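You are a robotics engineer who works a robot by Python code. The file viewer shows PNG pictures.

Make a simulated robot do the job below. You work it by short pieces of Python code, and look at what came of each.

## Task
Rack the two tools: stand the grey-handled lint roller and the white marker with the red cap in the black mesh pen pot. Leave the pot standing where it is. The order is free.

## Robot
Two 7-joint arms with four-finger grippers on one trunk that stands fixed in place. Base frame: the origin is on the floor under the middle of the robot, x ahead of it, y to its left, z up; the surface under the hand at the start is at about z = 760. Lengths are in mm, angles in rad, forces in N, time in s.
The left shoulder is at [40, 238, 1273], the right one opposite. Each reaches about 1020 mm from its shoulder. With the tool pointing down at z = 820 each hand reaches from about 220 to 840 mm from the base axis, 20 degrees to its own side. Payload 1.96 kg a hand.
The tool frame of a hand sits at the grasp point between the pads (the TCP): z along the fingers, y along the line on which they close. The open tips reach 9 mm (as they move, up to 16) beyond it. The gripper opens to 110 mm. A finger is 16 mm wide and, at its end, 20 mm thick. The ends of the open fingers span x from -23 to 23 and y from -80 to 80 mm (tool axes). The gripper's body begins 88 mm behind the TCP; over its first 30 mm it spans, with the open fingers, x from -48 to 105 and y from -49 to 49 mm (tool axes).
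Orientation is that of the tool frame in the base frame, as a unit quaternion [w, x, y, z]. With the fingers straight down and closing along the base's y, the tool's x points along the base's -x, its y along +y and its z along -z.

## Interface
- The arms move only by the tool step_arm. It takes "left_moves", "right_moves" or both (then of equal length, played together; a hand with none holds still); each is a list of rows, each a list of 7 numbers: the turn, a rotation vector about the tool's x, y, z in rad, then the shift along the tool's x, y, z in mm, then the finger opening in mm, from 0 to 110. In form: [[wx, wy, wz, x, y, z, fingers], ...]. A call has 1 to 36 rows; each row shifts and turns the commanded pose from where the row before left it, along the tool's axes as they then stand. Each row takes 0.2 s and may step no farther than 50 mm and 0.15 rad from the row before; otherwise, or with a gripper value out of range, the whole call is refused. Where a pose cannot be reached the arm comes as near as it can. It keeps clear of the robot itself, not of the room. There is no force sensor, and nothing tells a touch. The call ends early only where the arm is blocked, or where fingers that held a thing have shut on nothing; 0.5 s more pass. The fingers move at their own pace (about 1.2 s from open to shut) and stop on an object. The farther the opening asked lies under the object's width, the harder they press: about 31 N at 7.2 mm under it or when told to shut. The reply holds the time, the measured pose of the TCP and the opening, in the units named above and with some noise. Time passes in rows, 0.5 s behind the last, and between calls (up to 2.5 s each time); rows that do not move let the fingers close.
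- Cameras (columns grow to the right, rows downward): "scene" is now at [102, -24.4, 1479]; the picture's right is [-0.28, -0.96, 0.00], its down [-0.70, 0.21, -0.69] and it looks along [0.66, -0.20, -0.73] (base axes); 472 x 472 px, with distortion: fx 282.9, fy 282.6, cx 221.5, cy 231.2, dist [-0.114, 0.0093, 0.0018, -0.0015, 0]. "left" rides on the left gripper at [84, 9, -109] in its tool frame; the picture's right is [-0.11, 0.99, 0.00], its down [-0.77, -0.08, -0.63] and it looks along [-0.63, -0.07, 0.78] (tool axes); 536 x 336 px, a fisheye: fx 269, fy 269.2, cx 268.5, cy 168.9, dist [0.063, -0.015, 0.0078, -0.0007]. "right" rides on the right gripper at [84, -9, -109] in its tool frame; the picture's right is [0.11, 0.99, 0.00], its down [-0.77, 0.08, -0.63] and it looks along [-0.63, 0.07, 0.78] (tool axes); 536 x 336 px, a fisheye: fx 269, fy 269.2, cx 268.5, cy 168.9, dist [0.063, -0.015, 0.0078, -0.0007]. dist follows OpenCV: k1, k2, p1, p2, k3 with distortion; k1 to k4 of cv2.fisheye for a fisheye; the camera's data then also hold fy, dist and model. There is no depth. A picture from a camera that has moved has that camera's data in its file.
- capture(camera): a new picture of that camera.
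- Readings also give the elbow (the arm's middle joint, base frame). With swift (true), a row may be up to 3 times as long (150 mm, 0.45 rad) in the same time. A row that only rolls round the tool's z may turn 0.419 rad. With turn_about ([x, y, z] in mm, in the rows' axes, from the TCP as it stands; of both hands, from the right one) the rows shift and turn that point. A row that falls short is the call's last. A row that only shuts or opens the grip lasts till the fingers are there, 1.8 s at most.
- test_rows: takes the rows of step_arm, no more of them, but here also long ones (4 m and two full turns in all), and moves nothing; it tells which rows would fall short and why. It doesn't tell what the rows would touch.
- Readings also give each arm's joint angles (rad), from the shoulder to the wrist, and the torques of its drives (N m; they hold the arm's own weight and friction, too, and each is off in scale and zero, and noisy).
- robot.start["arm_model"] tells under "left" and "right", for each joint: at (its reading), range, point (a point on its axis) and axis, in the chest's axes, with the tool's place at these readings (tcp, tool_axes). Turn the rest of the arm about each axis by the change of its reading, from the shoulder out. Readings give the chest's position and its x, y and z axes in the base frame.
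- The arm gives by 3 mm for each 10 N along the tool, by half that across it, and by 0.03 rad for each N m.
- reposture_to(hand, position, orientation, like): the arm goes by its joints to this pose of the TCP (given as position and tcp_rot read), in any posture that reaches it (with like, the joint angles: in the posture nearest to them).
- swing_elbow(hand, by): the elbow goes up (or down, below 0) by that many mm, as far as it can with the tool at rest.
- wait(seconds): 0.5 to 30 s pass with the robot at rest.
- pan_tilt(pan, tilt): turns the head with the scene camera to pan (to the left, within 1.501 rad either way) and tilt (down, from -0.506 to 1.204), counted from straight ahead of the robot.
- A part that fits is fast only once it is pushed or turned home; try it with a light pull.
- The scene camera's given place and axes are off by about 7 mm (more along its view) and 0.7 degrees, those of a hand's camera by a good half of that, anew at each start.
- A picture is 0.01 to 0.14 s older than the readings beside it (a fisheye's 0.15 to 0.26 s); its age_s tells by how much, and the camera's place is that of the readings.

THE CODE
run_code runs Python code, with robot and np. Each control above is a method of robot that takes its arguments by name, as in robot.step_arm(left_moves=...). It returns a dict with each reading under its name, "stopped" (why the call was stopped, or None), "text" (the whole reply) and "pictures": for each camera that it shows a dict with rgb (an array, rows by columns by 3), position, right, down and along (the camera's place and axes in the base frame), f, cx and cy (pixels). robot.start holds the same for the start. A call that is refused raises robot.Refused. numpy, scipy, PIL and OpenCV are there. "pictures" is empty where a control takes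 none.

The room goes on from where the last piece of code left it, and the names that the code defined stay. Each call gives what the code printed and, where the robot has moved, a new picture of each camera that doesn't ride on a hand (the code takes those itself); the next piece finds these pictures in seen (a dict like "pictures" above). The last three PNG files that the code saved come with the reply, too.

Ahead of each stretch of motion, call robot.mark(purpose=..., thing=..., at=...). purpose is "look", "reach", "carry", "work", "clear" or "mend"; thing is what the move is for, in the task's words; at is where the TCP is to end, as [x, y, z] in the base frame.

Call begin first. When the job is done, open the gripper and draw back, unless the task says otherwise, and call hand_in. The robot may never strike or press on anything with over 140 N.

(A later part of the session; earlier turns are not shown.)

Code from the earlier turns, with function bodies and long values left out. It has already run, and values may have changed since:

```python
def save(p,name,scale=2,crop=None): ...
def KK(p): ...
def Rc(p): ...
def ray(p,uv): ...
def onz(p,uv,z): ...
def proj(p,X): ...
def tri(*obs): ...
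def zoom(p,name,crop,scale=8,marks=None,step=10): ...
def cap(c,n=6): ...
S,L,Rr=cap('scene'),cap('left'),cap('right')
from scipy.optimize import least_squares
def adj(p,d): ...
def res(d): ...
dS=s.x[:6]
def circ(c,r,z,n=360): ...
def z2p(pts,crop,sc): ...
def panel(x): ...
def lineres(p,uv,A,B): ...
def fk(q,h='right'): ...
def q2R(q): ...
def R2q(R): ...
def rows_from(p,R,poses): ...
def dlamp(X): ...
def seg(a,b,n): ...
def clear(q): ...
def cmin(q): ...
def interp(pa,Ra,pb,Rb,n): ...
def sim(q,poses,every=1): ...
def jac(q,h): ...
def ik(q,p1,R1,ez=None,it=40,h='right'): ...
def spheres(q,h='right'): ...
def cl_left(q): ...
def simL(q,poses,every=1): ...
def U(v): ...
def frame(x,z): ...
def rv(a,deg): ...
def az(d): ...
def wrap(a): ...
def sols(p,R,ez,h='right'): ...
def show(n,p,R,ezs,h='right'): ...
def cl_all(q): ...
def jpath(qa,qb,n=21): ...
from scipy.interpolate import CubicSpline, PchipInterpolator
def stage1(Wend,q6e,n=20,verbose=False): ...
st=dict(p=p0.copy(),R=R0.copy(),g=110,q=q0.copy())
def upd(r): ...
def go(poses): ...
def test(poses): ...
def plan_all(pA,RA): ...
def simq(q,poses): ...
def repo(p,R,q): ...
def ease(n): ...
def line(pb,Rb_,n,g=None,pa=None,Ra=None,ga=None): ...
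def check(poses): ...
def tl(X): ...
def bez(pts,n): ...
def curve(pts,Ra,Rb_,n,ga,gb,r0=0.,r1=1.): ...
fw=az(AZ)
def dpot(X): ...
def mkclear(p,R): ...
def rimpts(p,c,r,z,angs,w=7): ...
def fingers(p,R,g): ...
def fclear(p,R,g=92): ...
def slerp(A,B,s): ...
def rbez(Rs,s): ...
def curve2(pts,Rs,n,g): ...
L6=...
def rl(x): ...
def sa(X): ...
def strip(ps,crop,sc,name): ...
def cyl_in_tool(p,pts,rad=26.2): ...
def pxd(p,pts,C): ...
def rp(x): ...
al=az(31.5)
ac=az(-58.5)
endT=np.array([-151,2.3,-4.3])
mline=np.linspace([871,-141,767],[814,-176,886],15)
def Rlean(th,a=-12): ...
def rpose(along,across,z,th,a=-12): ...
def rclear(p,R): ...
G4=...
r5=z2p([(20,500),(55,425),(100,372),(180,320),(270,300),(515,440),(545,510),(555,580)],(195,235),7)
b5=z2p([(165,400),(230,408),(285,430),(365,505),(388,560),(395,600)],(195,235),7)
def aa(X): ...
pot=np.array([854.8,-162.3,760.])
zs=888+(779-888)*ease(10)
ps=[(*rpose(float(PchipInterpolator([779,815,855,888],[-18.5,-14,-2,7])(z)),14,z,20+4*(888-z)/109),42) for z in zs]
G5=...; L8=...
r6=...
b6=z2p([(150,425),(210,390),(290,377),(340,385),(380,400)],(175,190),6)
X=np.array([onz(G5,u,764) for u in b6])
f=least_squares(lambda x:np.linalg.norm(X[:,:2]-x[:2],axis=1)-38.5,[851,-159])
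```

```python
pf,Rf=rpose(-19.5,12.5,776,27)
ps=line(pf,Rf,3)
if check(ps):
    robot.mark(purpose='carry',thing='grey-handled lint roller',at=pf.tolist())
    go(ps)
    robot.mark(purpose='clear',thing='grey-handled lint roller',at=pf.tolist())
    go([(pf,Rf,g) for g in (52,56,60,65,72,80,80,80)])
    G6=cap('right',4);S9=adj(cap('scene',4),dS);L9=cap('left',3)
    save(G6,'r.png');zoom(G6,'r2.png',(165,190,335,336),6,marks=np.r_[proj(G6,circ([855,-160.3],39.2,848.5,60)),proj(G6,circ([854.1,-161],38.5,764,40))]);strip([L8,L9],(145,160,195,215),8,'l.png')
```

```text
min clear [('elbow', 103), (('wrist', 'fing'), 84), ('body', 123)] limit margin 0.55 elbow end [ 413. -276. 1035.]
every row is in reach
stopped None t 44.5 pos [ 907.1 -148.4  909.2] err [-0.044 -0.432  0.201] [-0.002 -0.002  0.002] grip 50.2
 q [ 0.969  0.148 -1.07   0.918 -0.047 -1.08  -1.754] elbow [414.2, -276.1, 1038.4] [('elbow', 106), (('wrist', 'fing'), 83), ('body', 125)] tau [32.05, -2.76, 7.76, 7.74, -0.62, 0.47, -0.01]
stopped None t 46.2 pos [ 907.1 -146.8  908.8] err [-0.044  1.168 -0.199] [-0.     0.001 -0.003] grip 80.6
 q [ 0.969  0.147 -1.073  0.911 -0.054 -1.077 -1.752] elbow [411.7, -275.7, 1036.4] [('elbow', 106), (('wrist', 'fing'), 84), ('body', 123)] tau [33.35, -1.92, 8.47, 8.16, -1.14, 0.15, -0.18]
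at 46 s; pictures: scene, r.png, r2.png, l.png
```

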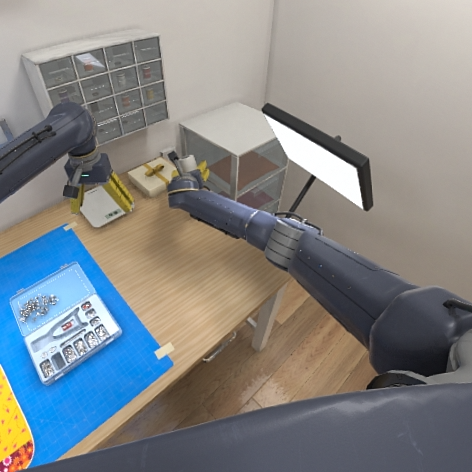

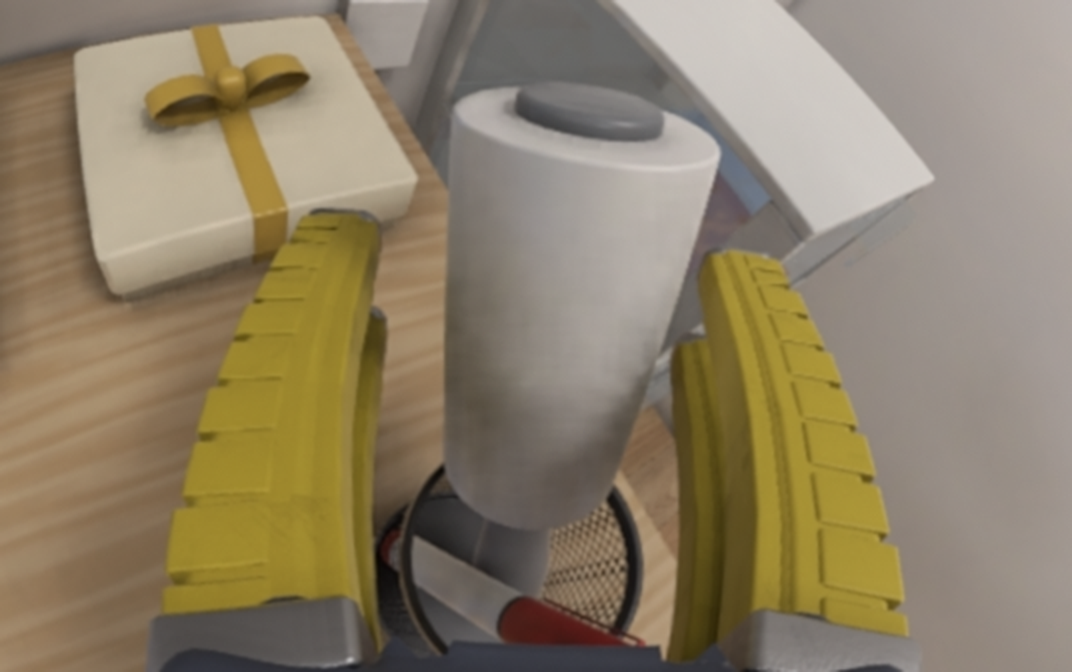

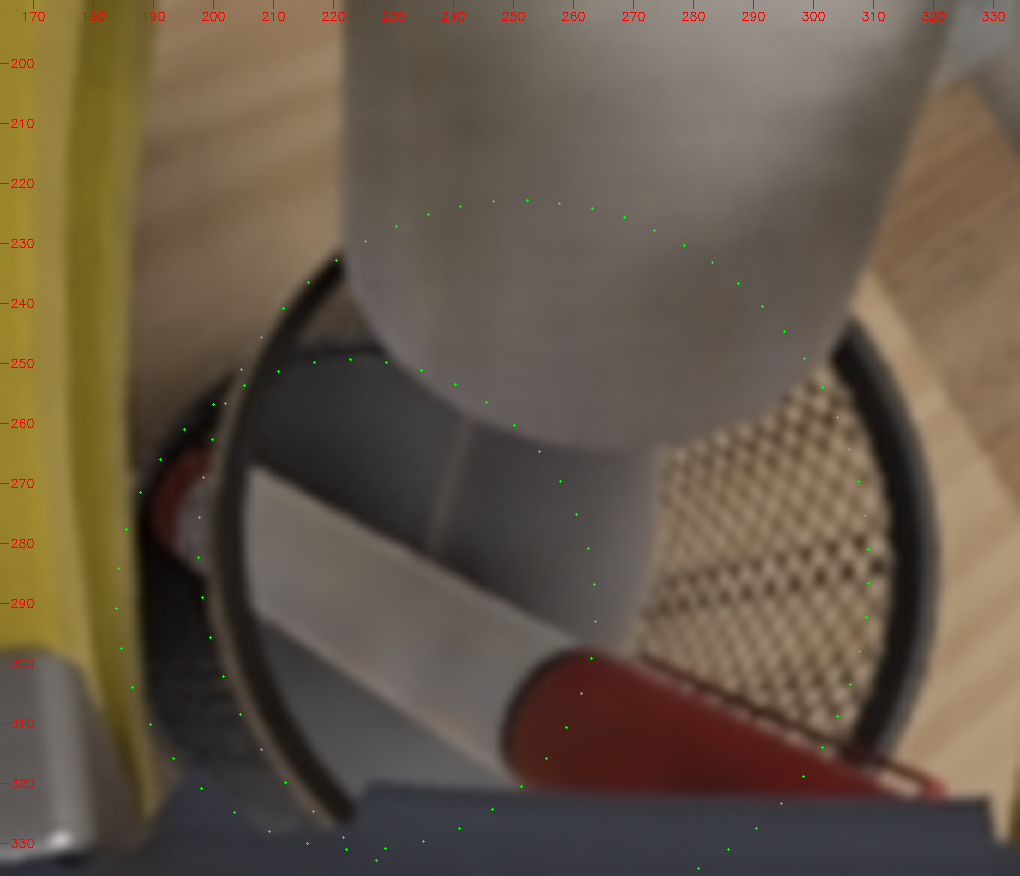

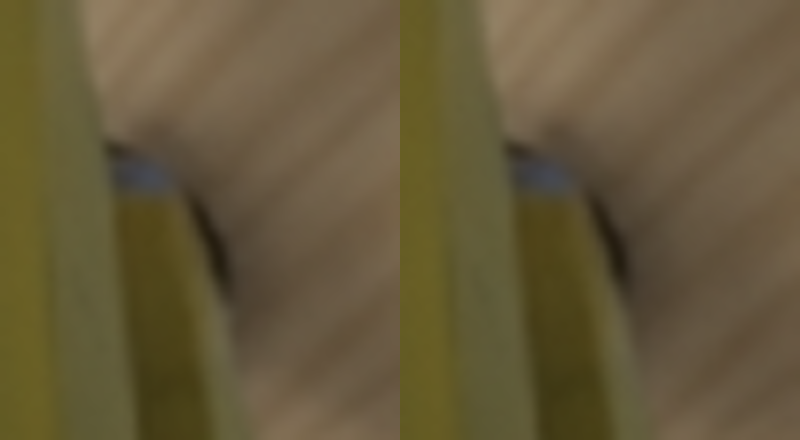

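```python
print('marker top in tool',tl(np.array([813,-177,893.])))
pa_=pf+Rf@[0,3,0];pe=pf+Rf@[12,12,-150]
ps=[(pa_,Rf,92)]+curve([pa_,pf+Rf@[8,3,-70],pe],Rf,rv(fw,8)@Rf,8,100,110,.4)
if check(ps):
    robot.mark(purpose='clear',thing='grey-handled lint roller',at=pe.tolist())
    go(ps+[ps[-1]]);G7=cap('right',4);save(G7,'r.png')
```

```text
marker top in tool [-57.298  37.486 -72.995]
min clear [('elbow', 102), (('wrist', 'fing'), 79), ('body', 124)] limit margin 0.56 elbow end [ 348. -330.  967.]
every row is in reach
stopped None t 48.5 pos [ 773.3 -119.3  972.1] err [-0.073 -0.122 -0.652] [ 0.002 -0.002  0.001] grip 109.8
 q [ 0.737  0.264 -0.897  1.623  0.091 -1.552 -1.733] elbow [347.9, -324.6, 965.5] [('elbow', 128), (('body', 'fing'), 84), ('fore0', 139)] tau [27.37, -1.7, 9.29, 8.99, -1.11, 0.33, -0.21]
at 49 s; pictures: scene, r.png
```

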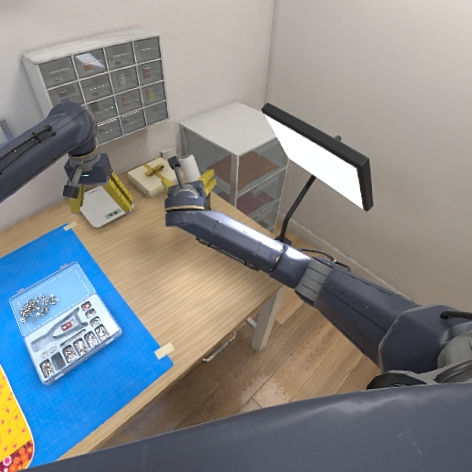

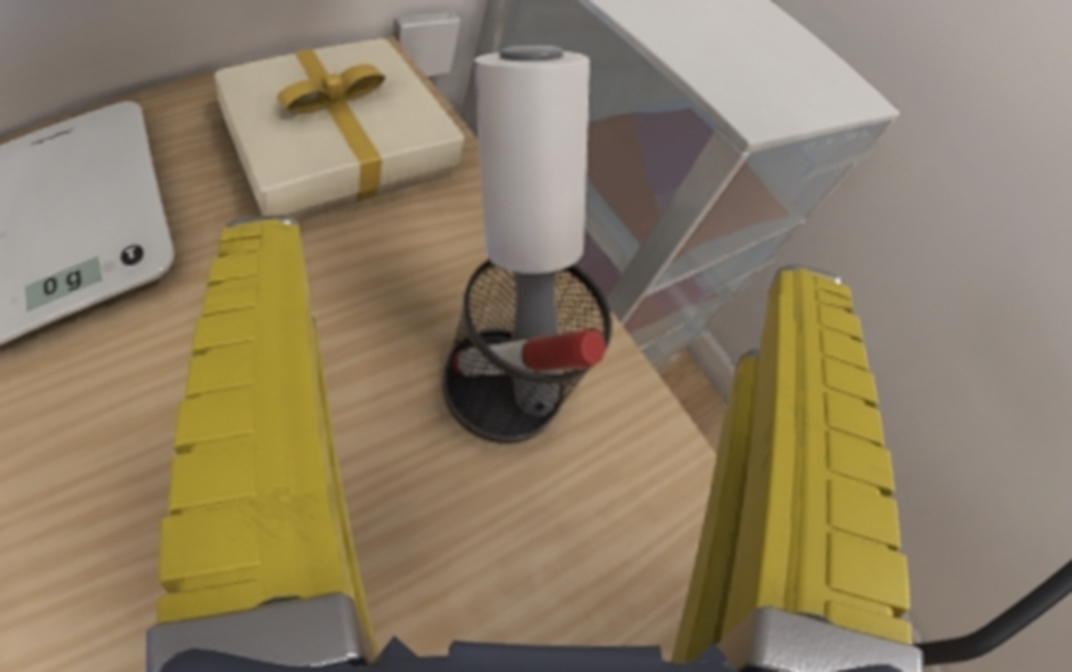

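```python
r=robot.wait(seconds=2.5);upd(r)
G8=cap('right',4);S10=adj(cap('scene',4),dS)
strip([G7,G8],(205,15,325,230),4,'r.png')
zoom(G8,'r2.png',(210,115,320,230),8,marks=np.r_[proj(G8,circ([855,-162],39.5,852,60)),proj(G8,circ([855,-162],40.5,760,40))])
strip([S,S10],(0,20,400,400),1.5,'s.png')
```

```text
stopped None t 51.0 pos [ 773.5 -119.3  972. ] err [ 0.127 -0.122 -0.752] [ 0.    -0.001  0.   ] grip 109.8
 q [ 0.737  0.264 -0.899  1.621  0.089 -1.552 -1.733] elbow [347.9, -324.6, 965.5] [('elbow', 129), (('body', 'fing'), 84), ('fore0', 138)] tau [27.53, -1.51, 9.14, 9.23, -1.24, 0.26, -0.19]
at 51 s; pictures: scene, r.png, r2.png, s.png
```

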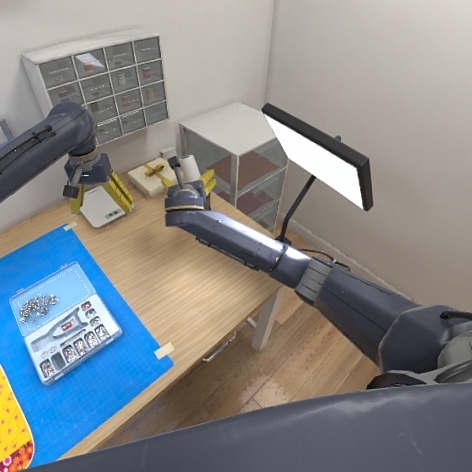

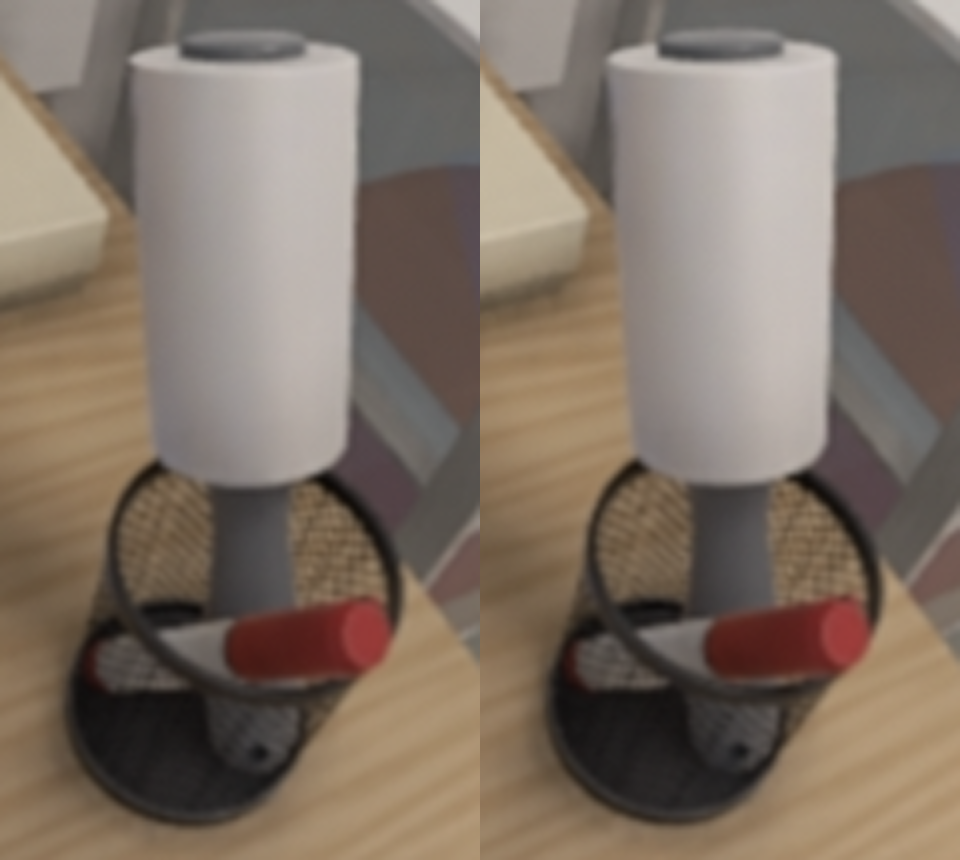

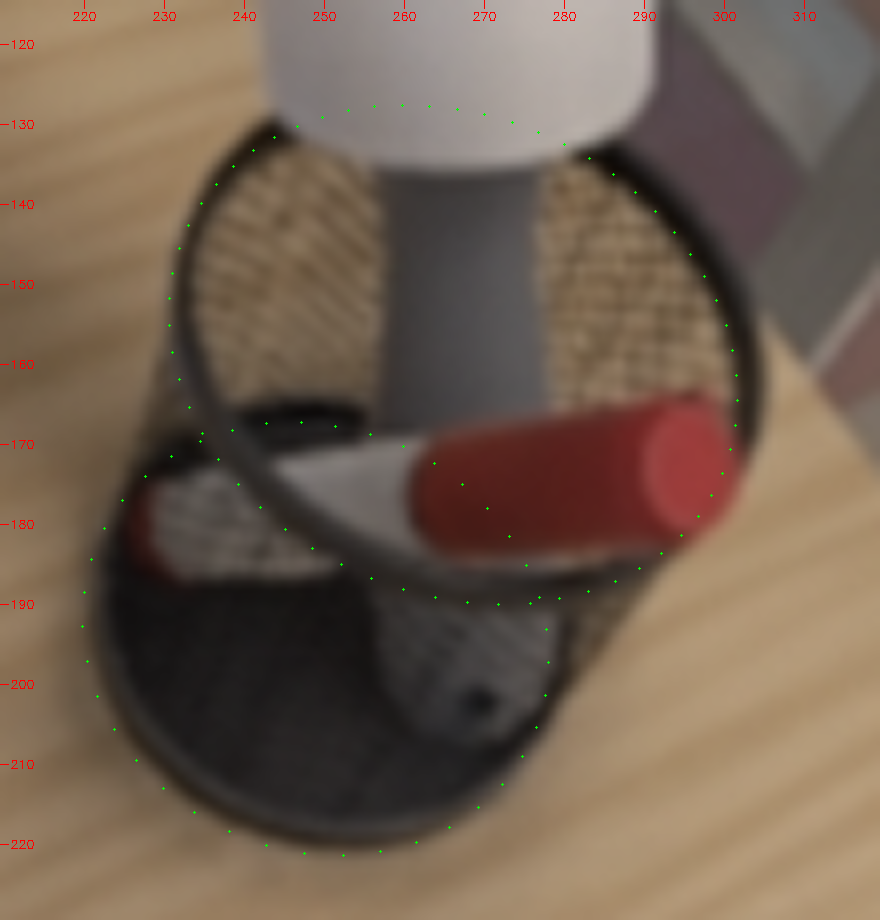

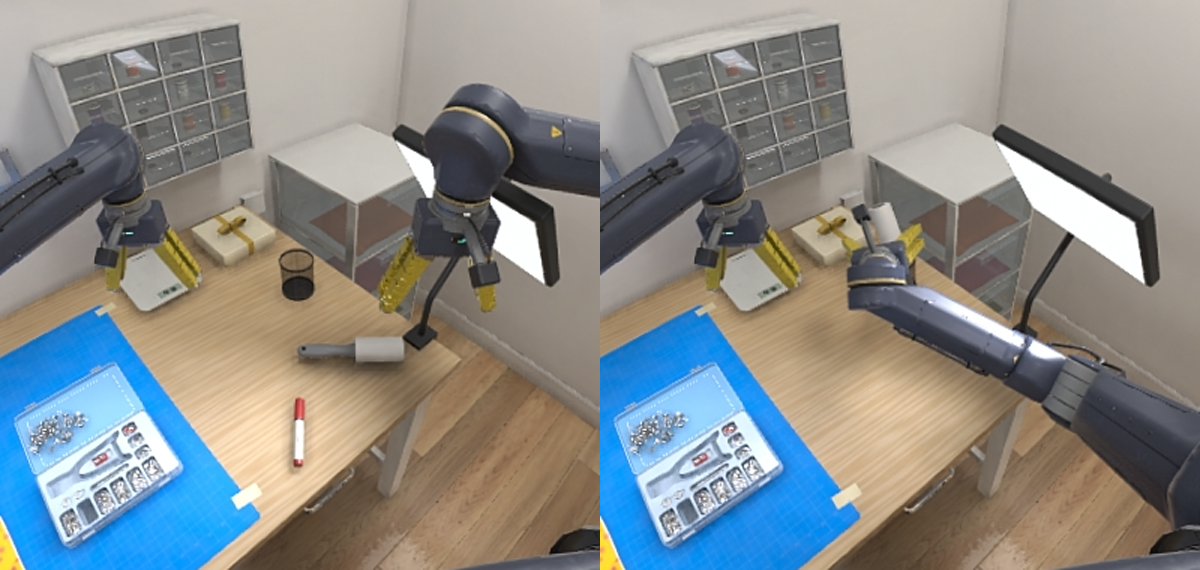

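Request:
hand_in()

```text
Handed in.
```

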